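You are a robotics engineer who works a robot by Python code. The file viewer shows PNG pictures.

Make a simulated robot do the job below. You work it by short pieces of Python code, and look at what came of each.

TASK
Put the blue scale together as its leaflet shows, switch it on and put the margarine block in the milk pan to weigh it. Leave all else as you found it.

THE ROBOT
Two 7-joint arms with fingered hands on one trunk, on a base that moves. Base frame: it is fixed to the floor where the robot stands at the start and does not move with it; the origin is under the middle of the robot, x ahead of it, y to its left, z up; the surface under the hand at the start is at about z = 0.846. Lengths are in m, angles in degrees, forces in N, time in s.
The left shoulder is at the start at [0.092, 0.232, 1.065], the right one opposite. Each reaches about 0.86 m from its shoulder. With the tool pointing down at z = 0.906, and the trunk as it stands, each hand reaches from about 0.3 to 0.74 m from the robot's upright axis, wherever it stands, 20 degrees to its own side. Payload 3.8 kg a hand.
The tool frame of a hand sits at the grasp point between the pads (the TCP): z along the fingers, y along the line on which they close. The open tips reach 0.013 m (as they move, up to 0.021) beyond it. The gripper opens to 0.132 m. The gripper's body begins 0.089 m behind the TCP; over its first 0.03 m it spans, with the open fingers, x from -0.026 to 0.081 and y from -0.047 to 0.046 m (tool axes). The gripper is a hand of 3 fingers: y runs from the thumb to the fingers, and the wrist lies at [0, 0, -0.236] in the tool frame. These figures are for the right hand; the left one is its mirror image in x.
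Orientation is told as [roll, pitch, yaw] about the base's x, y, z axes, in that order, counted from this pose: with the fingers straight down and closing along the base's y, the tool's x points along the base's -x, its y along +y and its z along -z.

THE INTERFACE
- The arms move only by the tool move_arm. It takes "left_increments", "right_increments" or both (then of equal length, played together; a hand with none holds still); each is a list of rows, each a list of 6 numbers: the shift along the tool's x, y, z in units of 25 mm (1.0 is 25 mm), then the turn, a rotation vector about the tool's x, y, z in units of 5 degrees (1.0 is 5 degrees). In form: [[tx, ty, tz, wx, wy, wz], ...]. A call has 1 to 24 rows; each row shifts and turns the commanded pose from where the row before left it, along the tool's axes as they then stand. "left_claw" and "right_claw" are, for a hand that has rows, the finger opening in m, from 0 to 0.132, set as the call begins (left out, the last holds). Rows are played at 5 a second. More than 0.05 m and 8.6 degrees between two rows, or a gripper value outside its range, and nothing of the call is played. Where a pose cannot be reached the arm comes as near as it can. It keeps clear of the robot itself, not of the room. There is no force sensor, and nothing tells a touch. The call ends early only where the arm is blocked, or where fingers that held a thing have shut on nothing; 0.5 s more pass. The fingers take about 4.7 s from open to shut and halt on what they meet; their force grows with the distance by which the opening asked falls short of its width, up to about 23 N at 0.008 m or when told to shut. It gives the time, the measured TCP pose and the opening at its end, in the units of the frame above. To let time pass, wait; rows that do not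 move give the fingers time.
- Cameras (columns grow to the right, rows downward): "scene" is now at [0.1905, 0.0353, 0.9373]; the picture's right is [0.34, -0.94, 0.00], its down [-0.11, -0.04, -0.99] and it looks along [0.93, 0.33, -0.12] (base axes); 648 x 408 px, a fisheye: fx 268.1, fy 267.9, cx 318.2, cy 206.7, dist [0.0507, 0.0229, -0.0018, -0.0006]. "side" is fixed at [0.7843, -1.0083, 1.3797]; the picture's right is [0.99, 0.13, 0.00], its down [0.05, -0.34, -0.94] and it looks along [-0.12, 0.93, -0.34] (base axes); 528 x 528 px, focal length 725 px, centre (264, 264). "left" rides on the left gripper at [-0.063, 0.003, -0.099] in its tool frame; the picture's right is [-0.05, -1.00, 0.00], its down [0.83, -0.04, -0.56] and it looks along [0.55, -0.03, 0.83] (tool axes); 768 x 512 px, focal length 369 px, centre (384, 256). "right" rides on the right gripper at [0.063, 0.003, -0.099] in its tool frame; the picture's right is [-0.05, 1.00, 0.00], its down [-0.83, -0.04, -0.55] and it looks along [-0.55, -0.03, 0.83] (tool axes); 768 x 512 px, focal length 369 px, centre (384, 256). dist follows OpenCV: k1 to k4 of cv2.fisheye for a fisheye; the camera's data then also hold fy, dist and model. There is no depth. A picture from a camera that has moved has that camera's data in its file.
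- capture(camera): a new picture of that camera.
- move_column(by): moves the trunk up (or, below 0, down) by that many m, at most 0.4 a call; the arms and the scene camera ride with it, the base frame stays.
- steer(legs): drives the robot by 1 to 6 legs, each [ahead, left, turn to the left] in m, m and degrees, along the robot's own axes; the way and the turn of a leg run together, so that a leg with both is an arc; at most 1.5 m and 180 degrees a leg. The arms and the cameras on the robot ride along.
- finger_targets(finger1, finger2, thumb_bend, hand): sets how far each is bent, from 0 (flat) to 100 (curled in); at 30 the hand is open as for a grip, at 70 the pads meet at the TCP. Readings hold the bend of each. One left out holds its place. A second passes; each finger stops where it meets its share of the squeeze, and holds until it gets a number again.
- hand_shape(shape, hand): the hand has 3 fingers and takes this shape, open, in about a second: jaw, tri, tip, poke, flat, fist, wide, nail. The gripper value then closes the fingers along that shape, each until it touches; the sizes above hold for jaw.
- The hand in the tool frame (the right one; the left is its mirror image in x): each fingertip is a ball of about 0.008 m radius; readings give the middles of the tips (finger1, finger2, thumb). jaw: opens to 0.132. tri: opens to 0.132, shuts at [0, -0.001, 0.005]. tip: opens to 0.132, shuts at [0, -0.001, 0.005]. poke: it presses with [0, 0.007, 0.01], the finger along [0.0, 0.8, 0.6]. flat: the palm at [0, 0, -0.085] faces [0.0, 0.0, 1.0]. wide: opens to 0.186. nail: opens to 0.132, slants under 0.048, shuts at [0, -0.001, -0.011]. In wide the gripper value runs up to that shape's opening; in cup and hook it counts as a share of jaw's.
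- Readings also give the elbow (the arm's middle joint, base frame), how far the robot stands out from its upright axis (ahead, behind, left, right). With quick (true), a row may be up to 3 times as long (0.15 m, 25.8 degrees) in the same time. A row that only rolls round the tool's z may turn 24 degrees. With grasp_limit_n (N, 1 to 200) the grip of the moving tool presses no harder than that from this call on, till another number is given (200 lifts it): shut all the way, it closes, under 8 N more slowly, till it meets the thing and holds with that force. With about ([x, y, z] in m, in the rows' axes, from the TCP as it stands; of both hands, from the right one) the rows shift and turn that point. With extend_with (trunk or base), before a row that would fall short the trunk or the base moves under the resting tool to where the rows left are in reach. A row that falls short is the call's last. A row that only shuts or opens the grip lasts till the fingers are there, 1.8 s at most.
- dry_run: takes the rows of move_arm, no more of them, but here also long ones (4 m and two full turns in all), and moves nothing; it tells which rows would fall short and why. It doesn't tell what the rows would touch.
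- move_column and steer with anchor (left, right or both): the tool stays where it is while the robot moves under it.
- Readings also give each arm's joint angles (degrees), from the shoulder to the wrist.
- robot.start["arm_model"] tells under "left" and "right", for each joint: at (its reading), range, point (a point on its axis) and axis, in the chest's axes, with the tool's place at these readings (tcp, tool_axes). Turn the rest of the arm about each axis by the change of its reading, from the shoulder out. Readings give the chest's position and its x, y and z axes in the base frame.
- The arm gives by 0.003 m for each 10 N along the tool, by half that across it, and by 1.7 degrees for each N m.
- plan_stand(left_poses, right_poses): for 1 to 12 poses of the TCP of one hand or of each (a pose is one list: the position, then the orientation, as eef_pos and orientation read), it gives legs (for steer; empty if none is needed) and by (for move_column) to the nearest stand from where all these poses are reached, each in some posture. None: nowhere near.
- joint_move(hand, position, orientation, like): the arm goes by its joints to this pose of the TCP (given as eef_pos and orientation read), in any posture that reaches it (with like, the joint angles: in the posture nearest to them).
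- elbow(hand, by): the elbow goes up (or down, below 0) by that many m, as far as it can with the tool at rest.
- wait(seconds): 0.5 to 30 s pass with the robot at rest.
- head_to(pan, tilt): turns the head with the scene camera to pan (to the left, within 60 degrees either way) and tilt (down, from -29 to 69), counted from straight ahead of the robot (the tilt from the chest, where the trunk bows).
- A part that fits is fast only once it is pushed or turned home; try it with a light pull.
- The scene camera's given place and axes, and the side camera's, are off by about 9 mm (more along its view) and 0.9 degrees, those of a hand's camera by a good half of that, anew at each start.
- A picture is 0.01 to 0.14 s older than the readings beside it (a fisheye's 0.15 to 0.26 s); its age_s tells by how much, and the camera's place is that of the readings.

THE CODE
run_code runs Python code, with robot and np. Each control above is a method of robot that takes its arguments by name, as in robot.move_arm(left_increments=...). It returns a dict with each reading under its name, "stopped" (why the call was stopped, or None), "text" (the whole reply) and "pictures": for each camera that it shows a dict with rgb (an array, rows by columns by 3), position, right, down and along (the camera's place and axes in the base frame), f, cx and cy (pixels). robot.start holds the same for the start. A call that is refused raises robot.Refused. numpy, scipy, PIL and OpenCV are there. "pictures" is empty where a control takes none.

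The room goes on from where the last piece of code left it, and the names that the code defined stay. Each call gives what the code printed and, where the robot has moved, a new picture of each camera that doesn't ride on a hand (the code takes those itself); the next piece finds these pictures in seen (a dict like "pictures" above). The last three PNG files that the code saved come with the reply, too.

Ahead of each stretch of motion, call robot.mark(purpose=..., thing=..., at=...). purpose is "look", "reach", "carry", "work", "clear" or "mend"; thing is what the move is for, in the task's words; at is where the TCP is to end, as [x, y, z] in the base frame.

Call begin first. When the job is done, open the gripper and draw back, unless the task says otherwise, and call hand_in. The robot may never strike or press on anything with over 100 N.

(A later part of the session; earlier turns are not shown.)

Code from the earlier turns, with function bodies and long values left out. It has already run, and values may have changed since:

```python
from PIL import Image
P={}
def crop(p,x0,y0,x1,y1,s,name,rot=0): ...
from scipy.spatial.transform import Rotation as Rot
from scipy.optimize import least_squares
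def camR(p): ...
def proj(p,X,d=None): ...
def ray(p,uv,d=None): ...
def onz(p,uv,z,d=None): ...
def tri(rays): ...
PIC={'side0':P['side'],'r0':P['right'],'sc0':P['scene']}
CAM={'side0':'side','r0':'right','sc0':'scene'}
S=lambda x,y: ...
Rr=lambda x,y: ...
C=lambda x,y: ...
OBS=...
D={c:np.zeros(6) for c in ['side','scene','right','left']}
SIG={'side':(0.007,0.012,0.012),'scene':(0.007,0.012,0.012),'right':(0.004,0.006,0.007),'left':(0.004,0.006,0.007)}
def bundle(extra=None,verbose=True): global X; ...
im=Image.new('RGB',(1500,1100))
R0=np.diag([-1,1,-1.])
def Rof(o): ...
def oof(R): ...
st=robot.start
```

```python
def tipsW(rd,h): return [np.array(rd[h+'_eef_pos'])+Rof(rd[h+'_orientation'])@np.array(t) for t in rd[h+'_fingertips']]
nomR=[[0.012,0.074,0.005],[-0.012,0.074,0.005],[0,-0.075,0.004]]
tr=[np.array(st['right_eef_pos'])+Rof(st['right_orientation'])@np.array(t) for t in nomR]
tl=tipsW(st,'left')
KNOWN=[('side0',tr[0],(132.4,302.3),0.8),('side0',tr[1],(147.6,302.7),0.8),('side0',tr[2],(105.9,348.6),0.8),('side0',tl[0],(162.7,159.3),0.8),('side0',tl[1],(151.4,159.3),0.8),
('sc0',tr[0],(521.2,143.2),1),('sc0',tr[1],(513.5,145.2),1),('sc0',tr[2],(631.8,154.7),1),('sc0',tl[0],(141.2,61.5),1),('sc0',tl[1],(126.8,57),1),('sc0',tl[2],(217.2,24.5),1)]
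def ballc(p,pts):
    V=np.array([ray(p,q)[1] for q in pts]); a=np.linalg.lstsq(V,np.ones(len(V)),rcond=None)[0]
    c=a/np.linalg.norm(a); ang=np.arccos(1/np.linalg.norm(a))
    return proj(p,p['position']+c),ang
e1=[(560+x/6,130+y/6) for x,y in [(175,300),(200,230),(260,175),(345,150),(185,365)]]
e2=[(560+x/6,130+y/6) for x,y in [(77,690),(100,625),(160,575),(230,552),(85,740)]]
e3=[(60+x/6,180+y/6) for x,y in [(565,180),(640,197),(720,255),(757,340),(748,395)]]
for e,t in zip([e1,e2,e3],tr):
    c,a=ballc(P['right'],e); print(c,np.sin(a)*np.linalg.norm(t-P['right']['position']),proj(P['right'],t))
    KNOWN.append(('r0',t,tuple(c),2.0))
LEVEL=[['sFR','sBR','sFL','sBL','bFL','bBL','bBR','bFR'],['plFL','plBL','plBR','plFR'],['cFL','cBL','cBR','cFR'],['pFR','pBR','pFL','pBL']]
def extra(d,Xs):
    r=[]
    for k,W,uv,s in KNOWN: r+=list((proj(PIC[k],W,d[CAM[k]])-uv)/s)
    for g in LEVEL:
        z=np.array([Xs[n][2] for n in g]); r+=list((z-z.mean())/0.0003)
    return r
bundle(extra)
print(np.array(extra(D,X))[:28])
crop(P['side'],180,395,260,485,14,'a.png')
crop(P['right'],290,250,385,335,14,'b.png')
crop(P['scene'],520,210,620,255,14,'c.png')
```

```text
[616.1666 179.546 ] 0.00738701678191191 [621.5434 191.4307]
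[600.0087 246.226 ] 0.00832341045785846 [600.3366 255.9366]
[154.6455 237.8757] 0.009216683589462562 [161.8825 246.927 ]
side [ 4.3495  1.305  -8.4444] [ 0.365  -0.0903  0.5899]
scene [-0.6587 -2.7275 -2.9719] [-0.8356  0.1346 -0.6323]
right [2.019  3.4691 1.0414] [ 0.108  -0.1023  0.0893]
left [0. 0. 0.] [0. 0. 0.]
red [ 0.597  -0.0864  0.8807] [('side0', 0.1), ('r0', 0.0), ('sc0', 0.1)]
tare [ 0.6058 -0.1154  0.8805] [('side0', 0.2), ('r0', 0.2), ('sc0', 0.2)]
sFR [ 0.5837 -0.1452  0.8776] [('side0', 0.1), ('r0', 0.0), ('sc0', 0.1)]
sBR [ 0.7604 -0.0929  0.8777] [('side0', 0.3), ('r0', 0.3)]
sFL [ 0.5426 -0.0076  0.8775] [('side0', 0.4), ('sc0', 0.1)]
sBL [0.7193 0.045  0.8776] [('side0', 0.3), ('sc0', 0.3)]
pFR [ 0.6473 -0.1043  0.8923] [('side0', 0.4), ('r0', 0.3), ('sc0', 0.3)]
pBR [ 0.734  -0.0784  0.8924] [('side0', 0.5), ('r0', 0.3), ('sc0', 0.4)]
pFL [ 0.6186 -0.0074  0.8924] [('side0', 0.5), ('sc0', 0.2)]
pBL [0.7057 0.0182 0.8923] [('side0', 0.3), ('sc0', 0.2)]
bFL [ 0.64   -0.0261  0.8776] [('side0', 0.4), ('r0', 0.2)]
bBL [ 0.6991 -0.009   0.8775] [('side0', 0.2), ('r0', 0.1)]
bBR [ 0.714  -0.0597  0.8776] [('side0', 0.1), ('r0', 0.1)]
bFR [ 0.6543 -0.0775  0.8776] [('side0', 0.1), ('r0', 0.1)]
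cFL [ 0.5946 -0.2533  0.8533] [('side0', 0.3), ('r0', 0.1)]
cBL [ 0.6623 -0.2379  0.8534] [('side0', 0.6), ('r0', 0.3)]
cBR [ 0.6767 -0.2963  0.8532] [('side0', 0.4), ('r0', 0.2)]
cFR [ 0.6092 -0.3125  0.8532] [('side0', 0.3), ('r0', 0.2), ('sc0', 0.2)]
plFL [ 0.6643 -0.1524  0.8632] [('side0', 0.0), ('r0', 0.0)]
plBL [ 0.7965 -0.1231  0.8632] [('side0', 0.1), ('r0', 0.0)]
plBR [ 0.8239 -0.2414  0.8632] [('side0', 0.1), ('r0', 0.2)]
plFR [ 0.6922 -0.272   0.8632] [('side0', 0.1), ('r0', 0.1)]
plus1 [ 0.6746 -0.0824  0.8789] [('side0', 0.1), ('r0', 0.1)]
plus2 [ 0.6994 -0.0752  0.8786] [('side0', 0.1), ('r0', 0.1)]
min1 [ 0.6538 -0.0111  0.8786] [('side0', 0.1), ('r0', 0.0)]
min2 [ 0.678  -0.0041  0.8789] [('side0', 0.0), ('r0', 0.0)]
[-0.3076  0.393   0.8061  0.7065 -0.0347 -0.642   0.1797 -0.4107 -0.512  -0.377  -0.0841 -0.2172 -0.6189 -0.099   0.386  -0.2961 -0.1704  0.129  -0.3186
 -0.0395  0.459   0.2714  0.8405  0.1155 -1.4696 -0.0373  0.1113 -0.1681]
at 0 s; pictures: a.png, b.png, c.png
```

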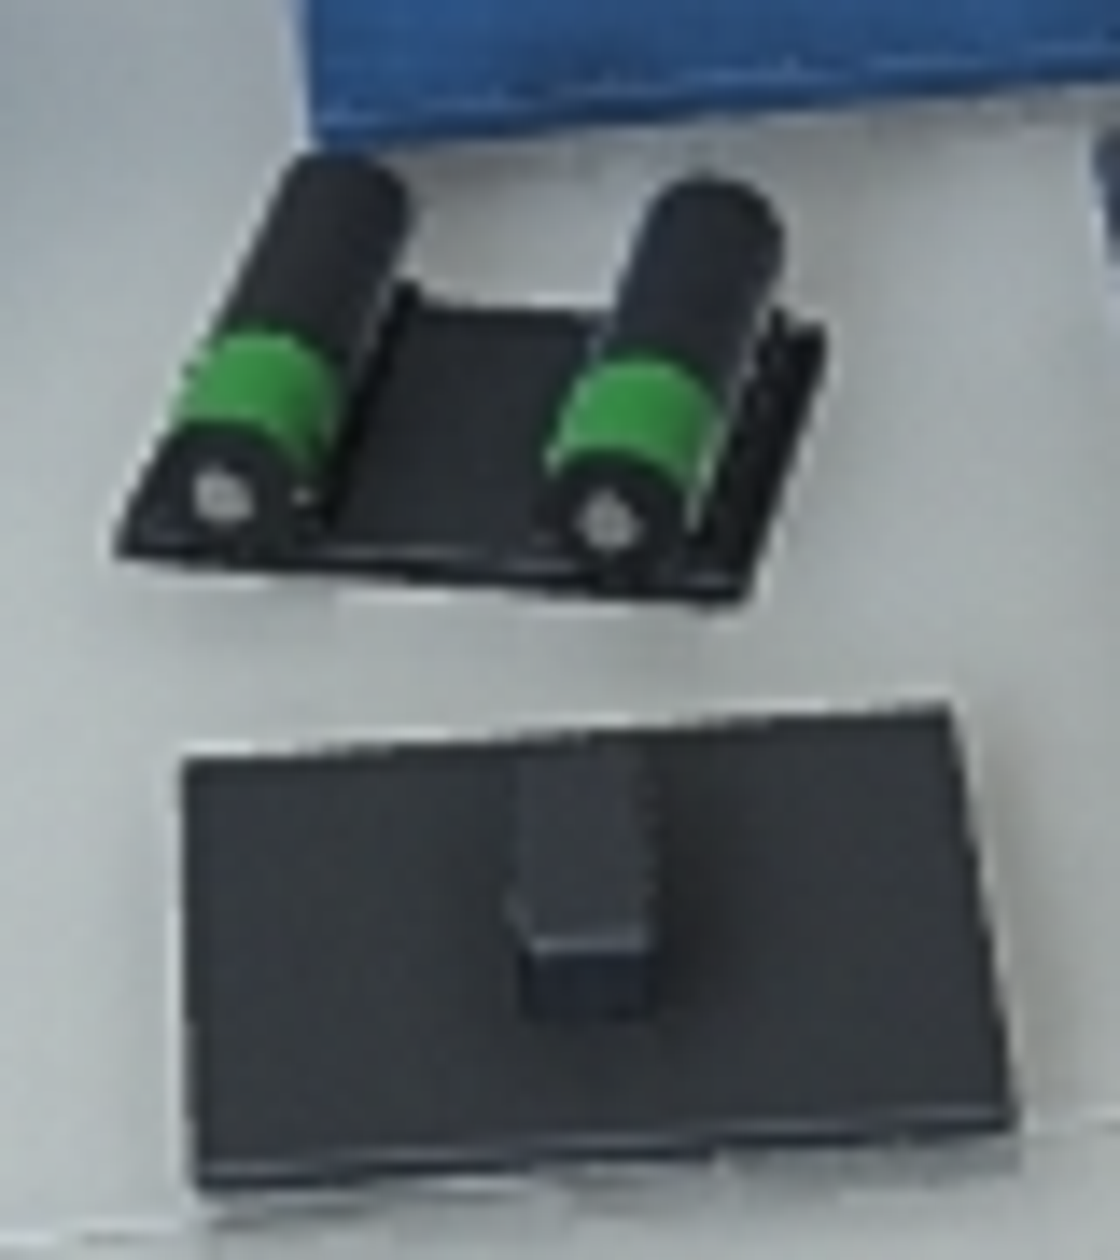

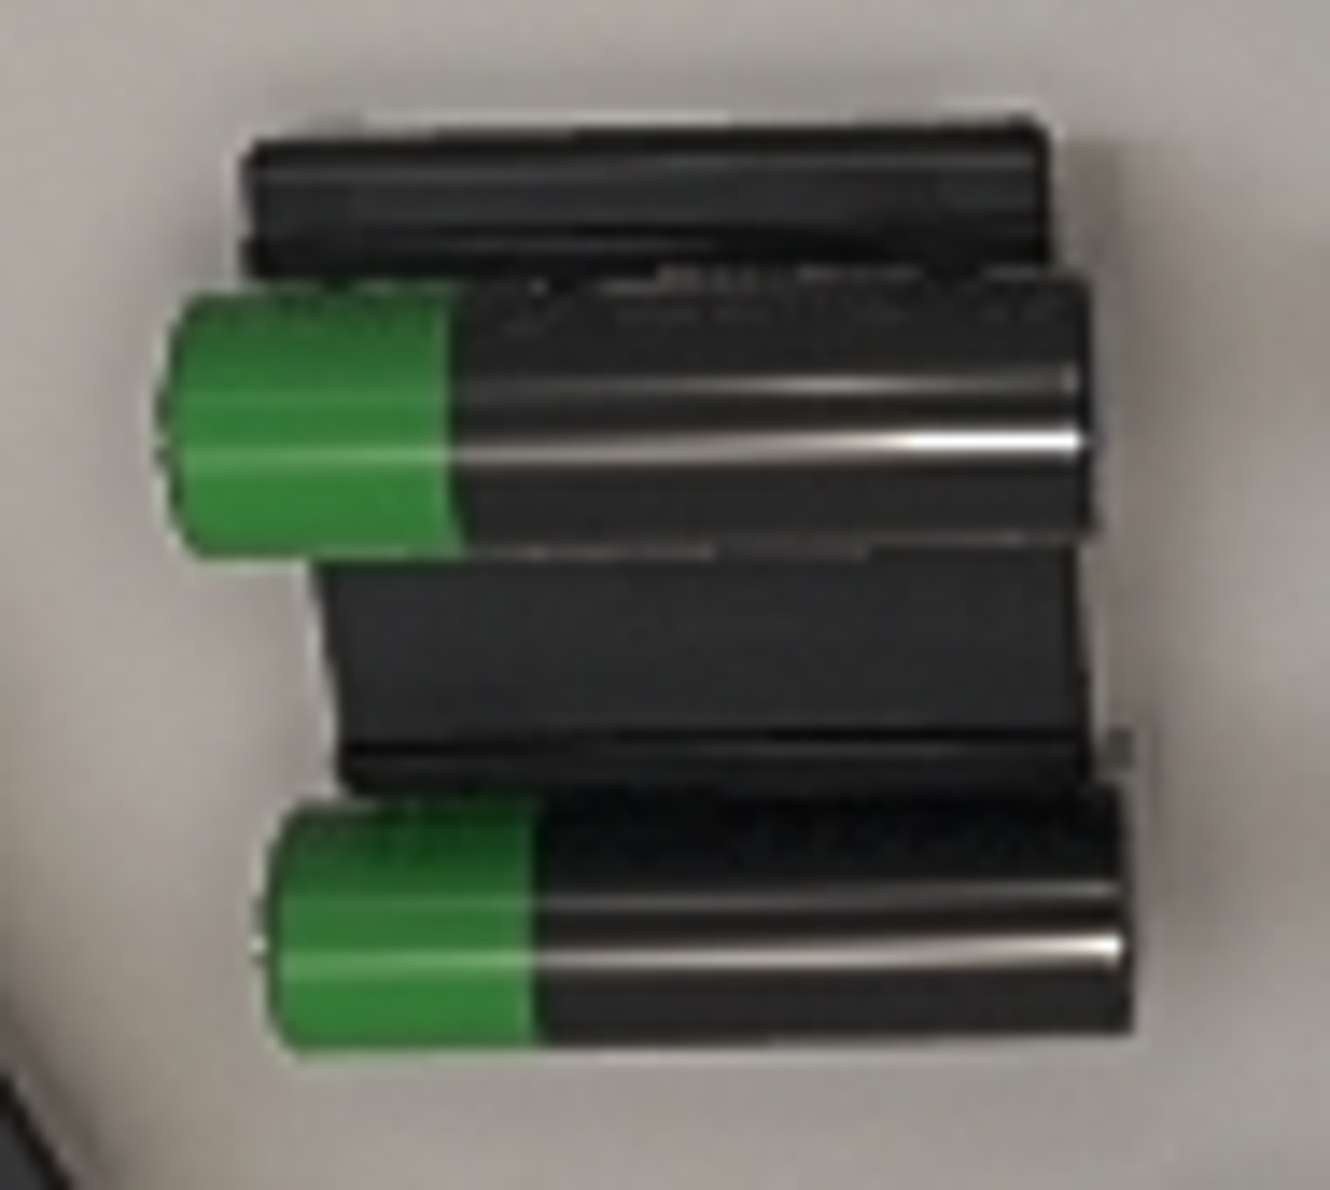

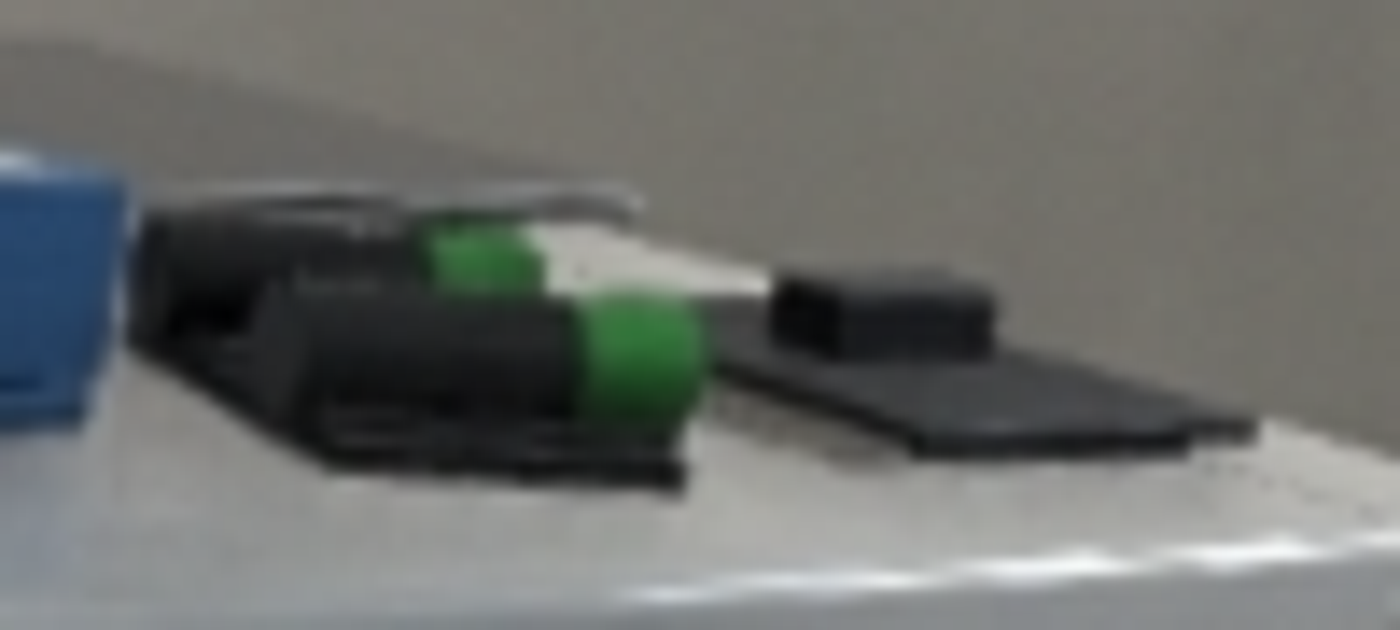

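```python
def T(*obs): 
    X_=tri([ray(PIC[k],uv,D[CAM[k]]) for k,uv in obs]); return X_,[round(float(np.linalg.norm(proj(PIC[k],X_,D[CAM[k]])-uv)),1) for k,uv in obs]
def Z(ob,z): return onz(PIC[ob[0]],ob[1],z,D[CAM[ob[0]]])
S2=lambda x,y:('side0',(180+x/14,395+y/14)); R2=lambda x,y:('r0',(290+x/14,250+y/14)); C2=lambda x,y:('sc0',(520+x/14,210+y/14))
print('c1+',T(S2(226,487),R2(200,425)));print('c1-',T(S2(345,215),R2(1090,408)))
print('c2+',T(S2(612,514),R2(300,927)));print('c2-',T(S2(715,240),R2(1125,908)))
print('diam', np.linalg.norm(ray(P['right'],R2(600,283)[1])[1]-ray(P['right'],R2(600,553)[1])[1])*np.linalg.norm(np.array([.59,-.19,.856])-P['right']['position']))
print('knob',T(S2(520,945),C2(995,290)),T(S2(515,765),C2(840,285)))
print('scale bottom FR',T(S(262,726),C(947,600)))
print('tray',T(S2(115,555),R2(250,145)))
s0=lambda x,y:('side0',(x,y)); c0=lambda x,y:('sc0',(x,y)); r0=lambda x,y:('r0',(x,y))
print('handle end',T(S(160,124),C(240,345)))
print('handle root',T(S(497,185),C(220,418)))
print('pan rim c',T(S(683,146),C(213,383)))
print('marg top c',T(S(203,345),C(480,497)))
A=lambda x,y:('side0',(320+x/5,150+y/5))
print('leaf TL',T(A(467,52),C(116,67)))
print('leaf BR',T(A(470,1365),Rr(640,822)))
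print('leaf BL',Z(A(48,765),0.85))
print('leaf 4',T(A(810,420),C(576,137)))
print('post/shelf',T(s0(218,240),c0(215,168)), T(s0(207,240),c0(205,168)))
print('door corners',Z(r0(98,215),0.846),Z(s0(126,320),0.846),Z(c0(268,270),0.846))
print('handle',T(s0(104,354),c0(308,333)))
print('feet',onz(P['left'],(440,145),0.02),onz(P['left'],(503,147),0.02))
print('handle L',onz(P['left'],(570,141),0.77))
```

```text
c1+ (array([ 0.5912, -0.2183,  0.8596]), [0.1, 0.1])
c1- (array([ 0.5924, -0.17  ,  0.8597]), [0.1, 0.2])
c2+ (array([ 0.6278, -0.2189,  0.8597]), [0.1, 0.2])
c2- (array([ 0.629 , -0.1708,  0.8598]), [0.0, 0.0])
diam 0.014688958207752205
knob (array([ 0.6328, -0.2893,  0.8622]), [0.1, 0.1]) (array([ 0.6275, -0.2631,  0.8626]), [0.3, 0.2])
scale bottom FR (array([ 0.5835, -0.1455,  0.8523]), [0.2, 0.2])
tray (array([ 0.5796, -0.2154,  0.8496]), [0.2, 0.3])
handle end (array([0.4981, 0.1054, 0.933 ]), [0.3, 0.5])
handle root (array([0.6086, 0.1384, 0.9014]), [0.0, 0.0])
pan rim c (array([0.6717, 0.1574, 0.9114]), [0.2, 0.2])
marg top c (array([0.5279, 0.0329, 0.8866]), [1.0, 1.3])
leaf TL (array([0.8854, 0.2832, 1.1164]), [0.1, 0.0])
leaf BR (array([ 0.874 , -0.1619,  0.8545]), [0.0, 0.1])
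leaf BL [0.7439 0.2481 0.85  ]
leaf 4 (array([ 0.9619, -0.0275,  1.0776]), [0.6, 0.3])
post/shelf (array([0.5183, 0.3259, 0.9433]), [0.4, 0.5]) (array([0.4959, 0.3263, 0.943 ]), [0.7, 0.9])
door corners [ 0.5351 -0.3603  0.846 ] [0.382 0.14  0.846] [0.3968 0.1592 0.846 ]
handle (array([0.3561, 0.0983, 0.8064]), [5.2, 11.3])
feet [0.1056 0.0993 0.02  ] [ 0.1097 -0.103   0.02  ]
handle L [0.3408 0.0785 0.77  ]
at 0 s; pictures: none, as the robot has not moved
```

```python
TH=np.radians(16.5); U=np.array([np.cos(TH),np.sin(TH),0]); V=np.array([-np.sin(TH),np.cos(TH),0])
uv=lambda p:np.array([p@U,p@V,p[2]]); W=lambda u,v,z:u*U+v*V+np.array([0,0,z])
PIC['l0']=P['left'];CAM['l0']='left'
l0=lambda x,y:('l0',(x,y))
h=T(l0(570,141),c0(308,333));print('door handle top',h,uv(h[0]))
k=T(l0(574,207),s0(2,512));print('knee',k)
for px in [(430,200),(490,200),(460,181),(520,200),(579,205),(548,185)]: print(px,onz(P['left'],px,0.62))
print('door',uv(onz(P['left'],(545,115),0.835)),uv(onz(P['left'],(760,65),0.835)))
for n,p in [('post',[0.4959,0.3263,0.94]),('pan',[0.6717,0.1574,0.91])]: print(n,uv(np.array(p)))
print(T(s0(193,240),c0(183,168)))
print(robot.plan_stand(right_poses=[[0.592,-0.194,0.86,0,0,90],[0.69,-0.04,0.87,0,0,106.5],[0.744,-0.197,0.86,0,0,13],[0.677,-0.043,0.95,0,0,16.5]],left_poses=[[0.672,0.157,0.89,0,0,16],[0.677,-0.043,0.98,0,0,-73.5],[0.528,0.033,0.87,0,0,10]])['text'])
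```

```text
door handle top (array([0.3537, 0.1019, 0.8168]), [1.0, 1.2]) [ 0.3681 -0.0027  0.8168]
knee (array([ 0.1893, -0.0623,  0.5767]), [10.0, 10.8])
(430, 200) [0.1898 0.2056 0.62  ]
(490, 200) [0.195  0.1036 0.62  ]
(460, 181) [0.2264 0.1603 0.62  ]
(520, 200) [0.1977 0.0525 0.62  ]
(579, 205) [ 0.1937 -0.0512  0.62  ]
(548, 185) [0.227 0.013 0.62 ]
door [0.406  0.0296 0.835 ] [ 0.4051 -0.1533  0.835 ]
post [0.5682 0.172  0.94  ]
pan [ 0.6887 -0.0399  0.91  ]
(array([0.4639, 0.339 , 0.9408]), [2.1, 2.9])
legs: [[0.15, -0.15, 0.0], [0.0, 0.0, 15.0]]
by: 0.0
at 0 s; pictures: scene, side
```

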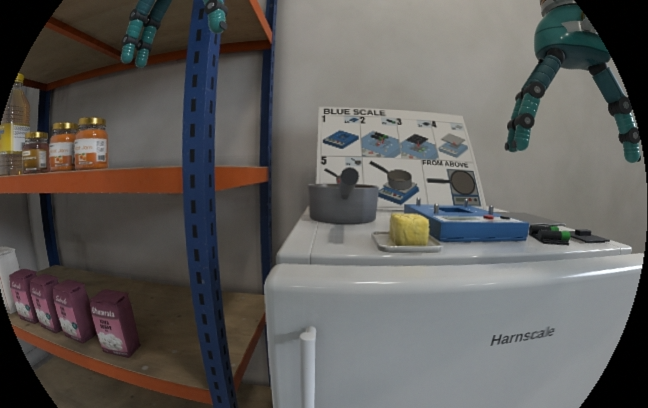

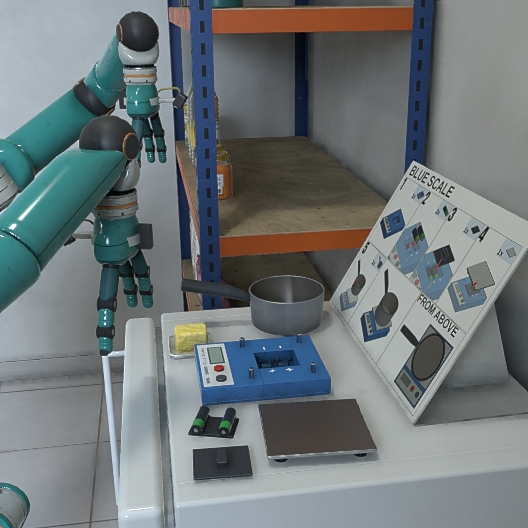

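```python
robot.mark(purpose='reach',thing='batteries of the blue scale',at=[float(x) for x in W(0.563,-0.373,0.98)])
rd=robot.steer(legs=[[0.111,-0.207,16.5]])
print(rd['text'])
def cap(c,name=None):
    p=robot.capture(camera=c)['pictures'][c]
    if name: PIC[name]=p;CAM[name]=c
    return p
p=cap('right','r1');Image.fromarray(p['rgb']).save('r.png')
cap('side','side1');cap('scene','sc1')
for n in ['bFL','bBL','bBR','bFR','pFR','pBR','plFL','plBR']: print(n,proj(p,X[n],D['right']))
```

```text
time: 2.6
left_eef_pos: [0.4276, 0.204, 1.0973]
left_orientation: [-0.1, 0.0, 16.6]
left_opening: 0.132
left_shape: jaw
left_bend: [30.0, 30.0, 30.0]
left_fingertips: [[-0.0116, 0.074, 0.005], [0.0124, 0.0733, 0.0053], [-0.0007, -0.075, 0.0039]]
left_joint angles: [143.3, 93.4, -71.8, 109.1, -55.7, 115.2, -34.1]
left_elbow: [0.2085, 0.3468, 1.1923]
right_eef_pos: [0.643, -0.1989, 0.9827]
right_orientation: [0.0, -0.2, 16.6]
right_opening: 0.1321
right_shape: jaw
right_bend: [30.0, 30.0, 30.0]
right_fingertips: [[0.0118, 0.0744, 0.0058], [-0.0121, 0.0731, 0.005], [0.0005, -0.0745, 0.0038]]
right_joint angles: [110.7, 60.1, -45.7, 103.6, -79.6, 115.2, 161.6]
right_elbow: [0.6066, -0.4635, 1.089]
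trunk travel left (down, up): [-0.351, 0.131]
robot x, y, heading: [0.1339, -0.192, 16.7]
stands out: [0.529, 0.28, 0.567, 0.471]
chest position: [0.1808, -0.1771, 1.05]
chest axes: [[0.8385, 0.2497, -0.4843], [-0.2857, 0.9583, -0.0006], [0.464, 0.1388, 0.8749]]
head pan, tilt: [19.7, 7.0]
bFL [661.7351 200.2386]
bBL [628.9466 280.7807]
bBR [552.3356 283.8137]
bFR [572.7106 203.0388]
pFR [546.5365 193.1134]
pBR [521.8552 314.222 ]
plFL [446.8501 181.7484]
plBR [282.6147 334.1662]
at 3 s; pictures: scene, side, r.png
```

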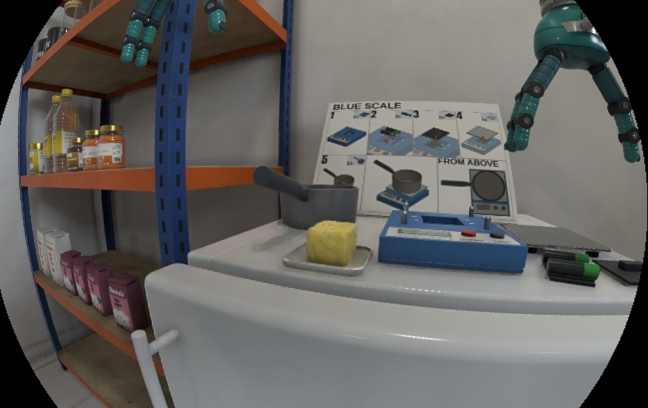

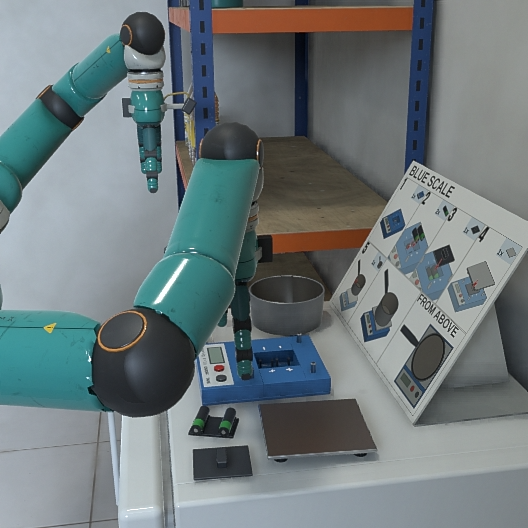

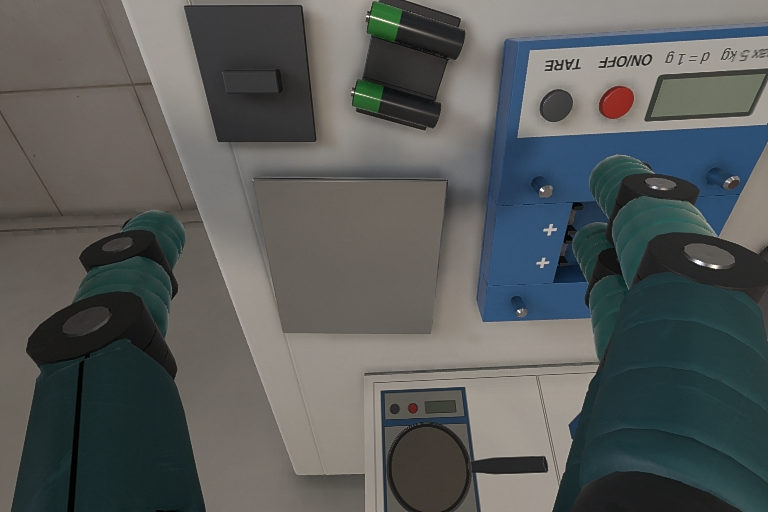

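```python
crop(PIC['r1'],170,0,490,200,4.5,'a.png')
crop(PIC['r0'],478,325,573,402,14,'b.png')
acc=np.mean([cap('side')['rgb'].astype(float) for i in range(8)],0)
g=(np.clip(acc/255*2.2,0,1)**0.7*255).astype(np.uint8)
crop({'rgb':g},248,342,306,376,24,'c.png')
```

```text
at 3 s; pictures: a.png, b.png, c.png
```

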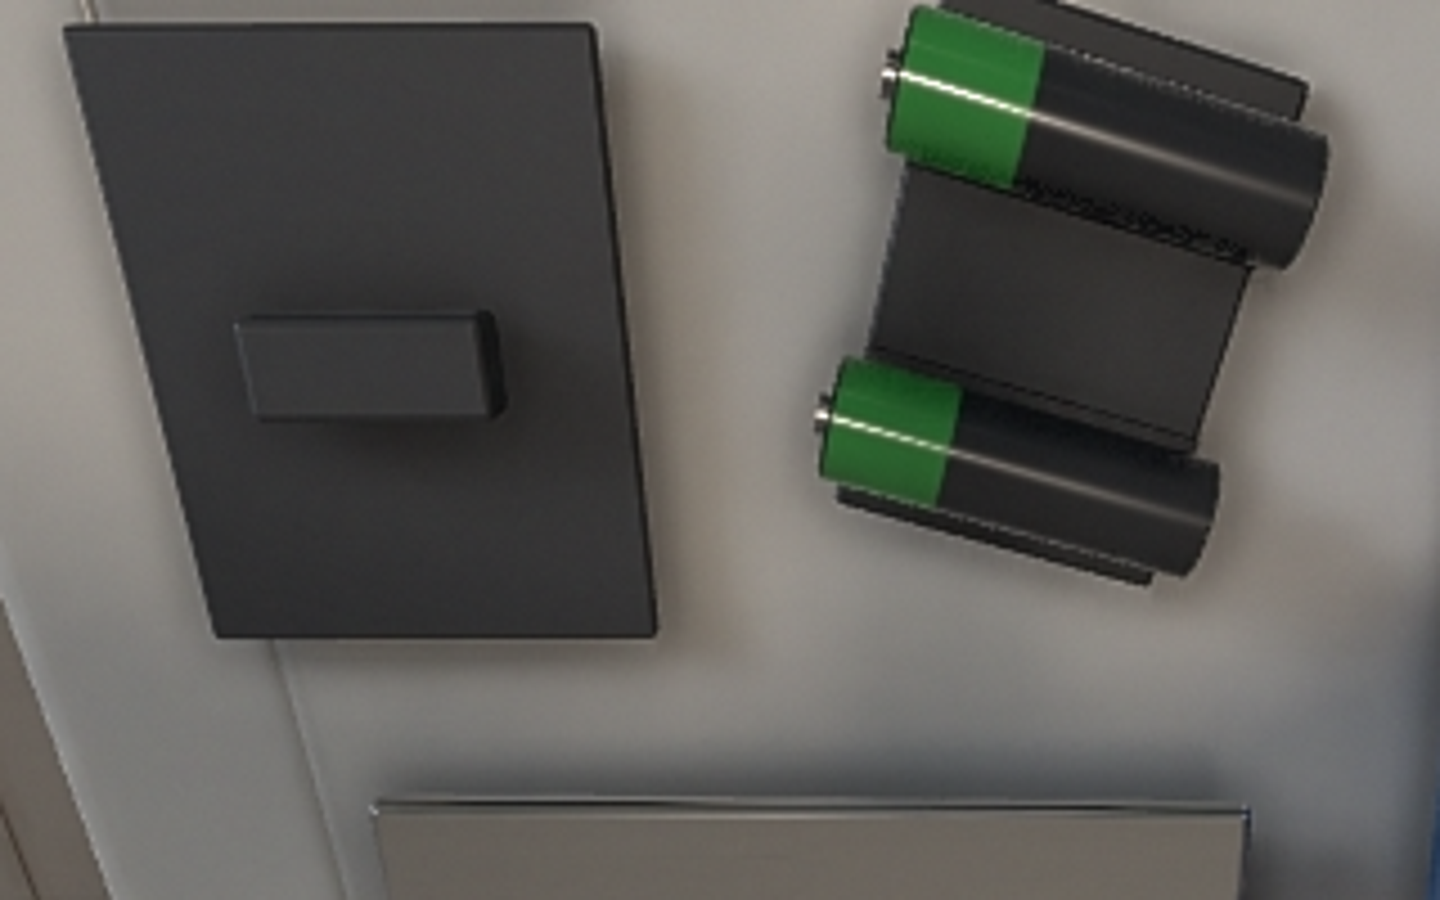

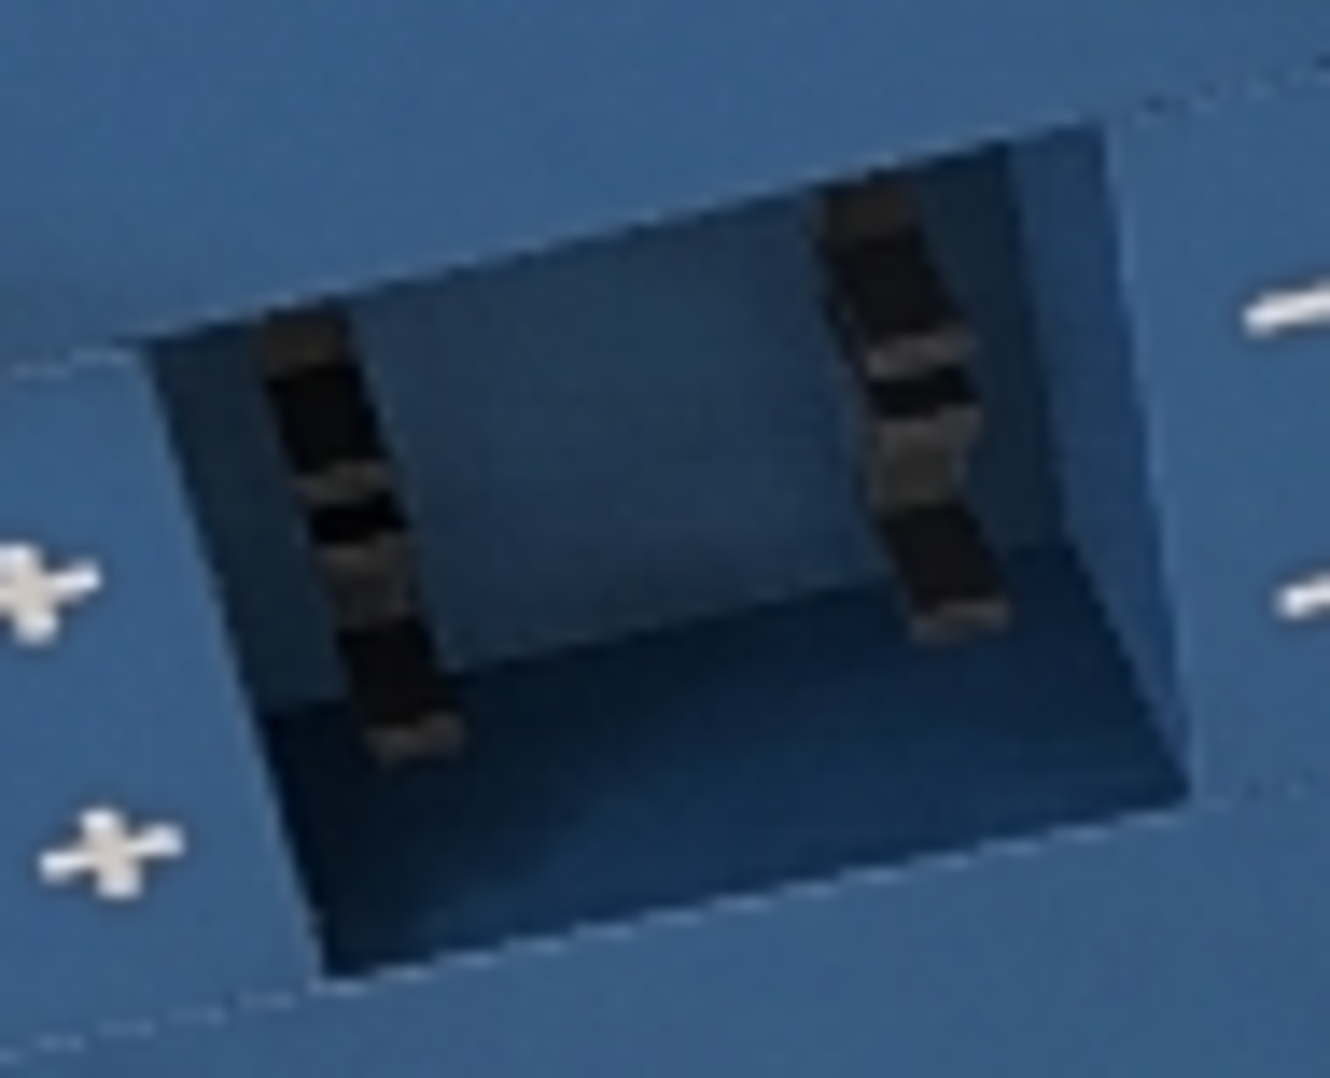

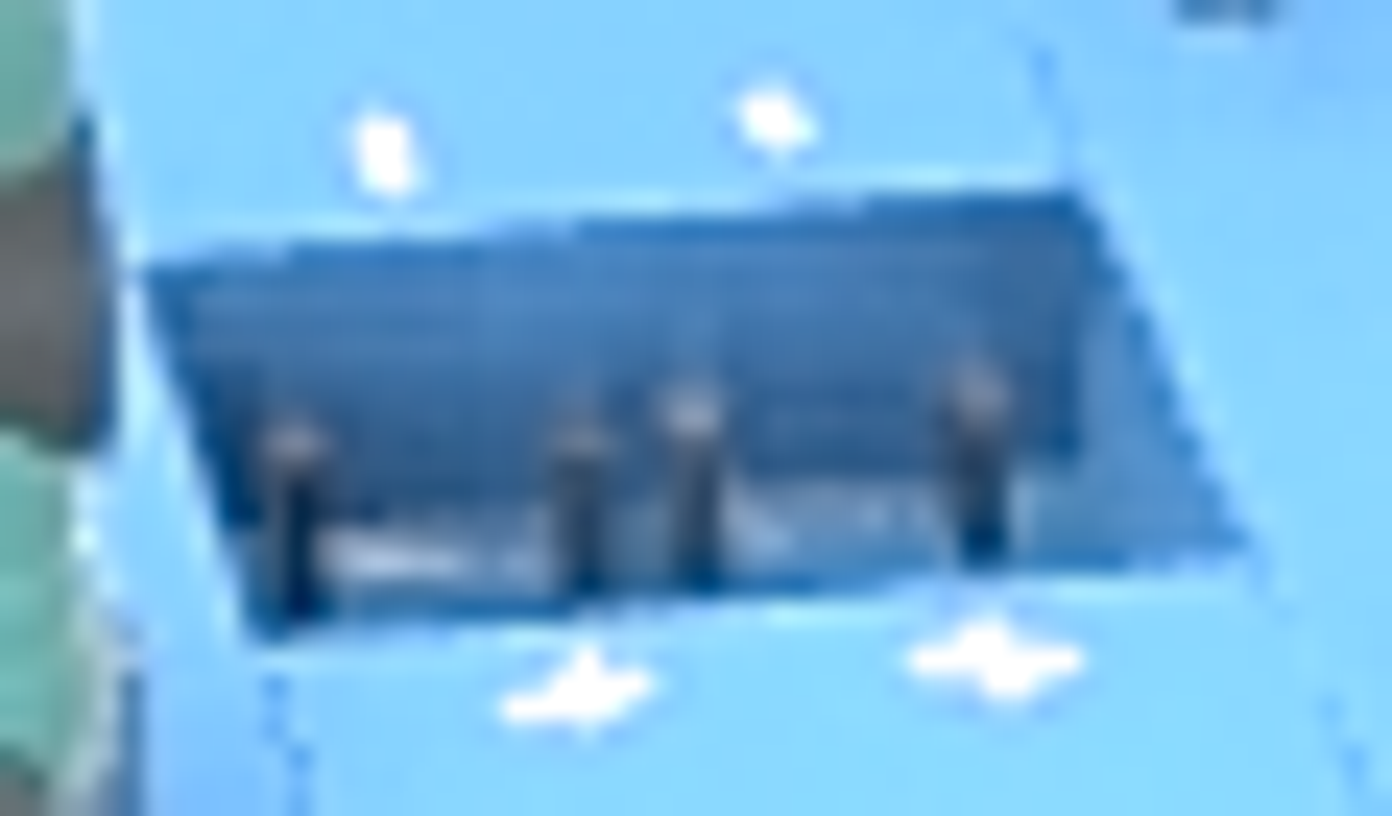

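```python
crop(PIC['r1'],470,20,768,340,4,'a.png')
crop(PIC['r1'],235,160,465,350,5,'b.png')
crop(PIC['sc1'],240,150,560,290,4.5,'c.png')
R3=lambda x,y:('r0',(478+x/14,325+y/14)); S3=lambda x,y:('side0',(248+x/24,342+y/24))
bc=np.mean([X[n] for n in ['bFL','bBL','bBR','bFR']],0)
for n,o in [('floorBL',[R3(1068,540),S3(1078,460)]),('clip2',[R3(920,350),S3(580,435)]),('clip3',[R3(930,425),S3(692,412)]),('clip4',[R3(960,618),S3(975,392)]),('clipfloor',[R3(915,485),S3(830,505)])]:
    x,e=T(*o); print(n,uv(x-bc)*1000,e)
for n in ['plus1','plus2','min1','min2','bFL','bBL','bBR','bFR','pFL','pBL','pBR','pFR','sFL','sBL','sBR','sFR']: print(n,uv(X[n]-bc)*1000)
print(uv(Z(R3(415,733),bc[2]-0.007)-bc)*1000,uv(Z(R3(345,483),bc[2]-0.007)-bc)*1000,uv(Z(S3(295,440),bc[2]-0.007)-bc)*1000)
```

```text
floorBL [ 30.4268  26.478  -19.6266] [0.4, 0.2]
clip2 [-3.6995 17.1947 -9.7778] [0.7, 0.3]
clip3 [ 3.3084 17.1573 -9.2363] [0.0, 0.0]
clip4 [21.7313 16.9136 -9.1997] [0.2, 0.1]
clipfloor [ 12.852   16.0143 -14.5212] [2.1, 1.1]
plus1 [-13.2846 -37.0441   1.3227]
plus2 [ 12.4653 -37.218    0.9962]
min1 [-13.0327  37.2226   0.9538]
min2 [12.1588 37.0001  1.3091]
bFL [-30.49    26.7273   0.0087]
bBL [31.0136 26.372  -0.0556]
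bBR [ 30.8846 -26.4909   0.0333]
bFR [-31.4082 -26.6084   0.0135]
pFL [-45.7033  50.7629  14.801 ]
pBL [45.0602 50.5223 14.7177]
pBR [ 44.743  -50.0597  14.7811]
pFR [-45.7476 -50.3455  14.6691]
sFL [-118.6758   72.0906   -0.0651]
sBL [65.6832 72.3772  0.0103]
sBR [ 65.9497 -71.547    0.067 ]
sFR [-118.2807  -71.5088   -0.0267]
[ 18.7682 -17.0233  -7.    ] [ -6.1075 -17.267   -7.    ] [-22.8897  13.5181  -7.    ]
at 3 s; pictures: a.png, b.png, c.png
```

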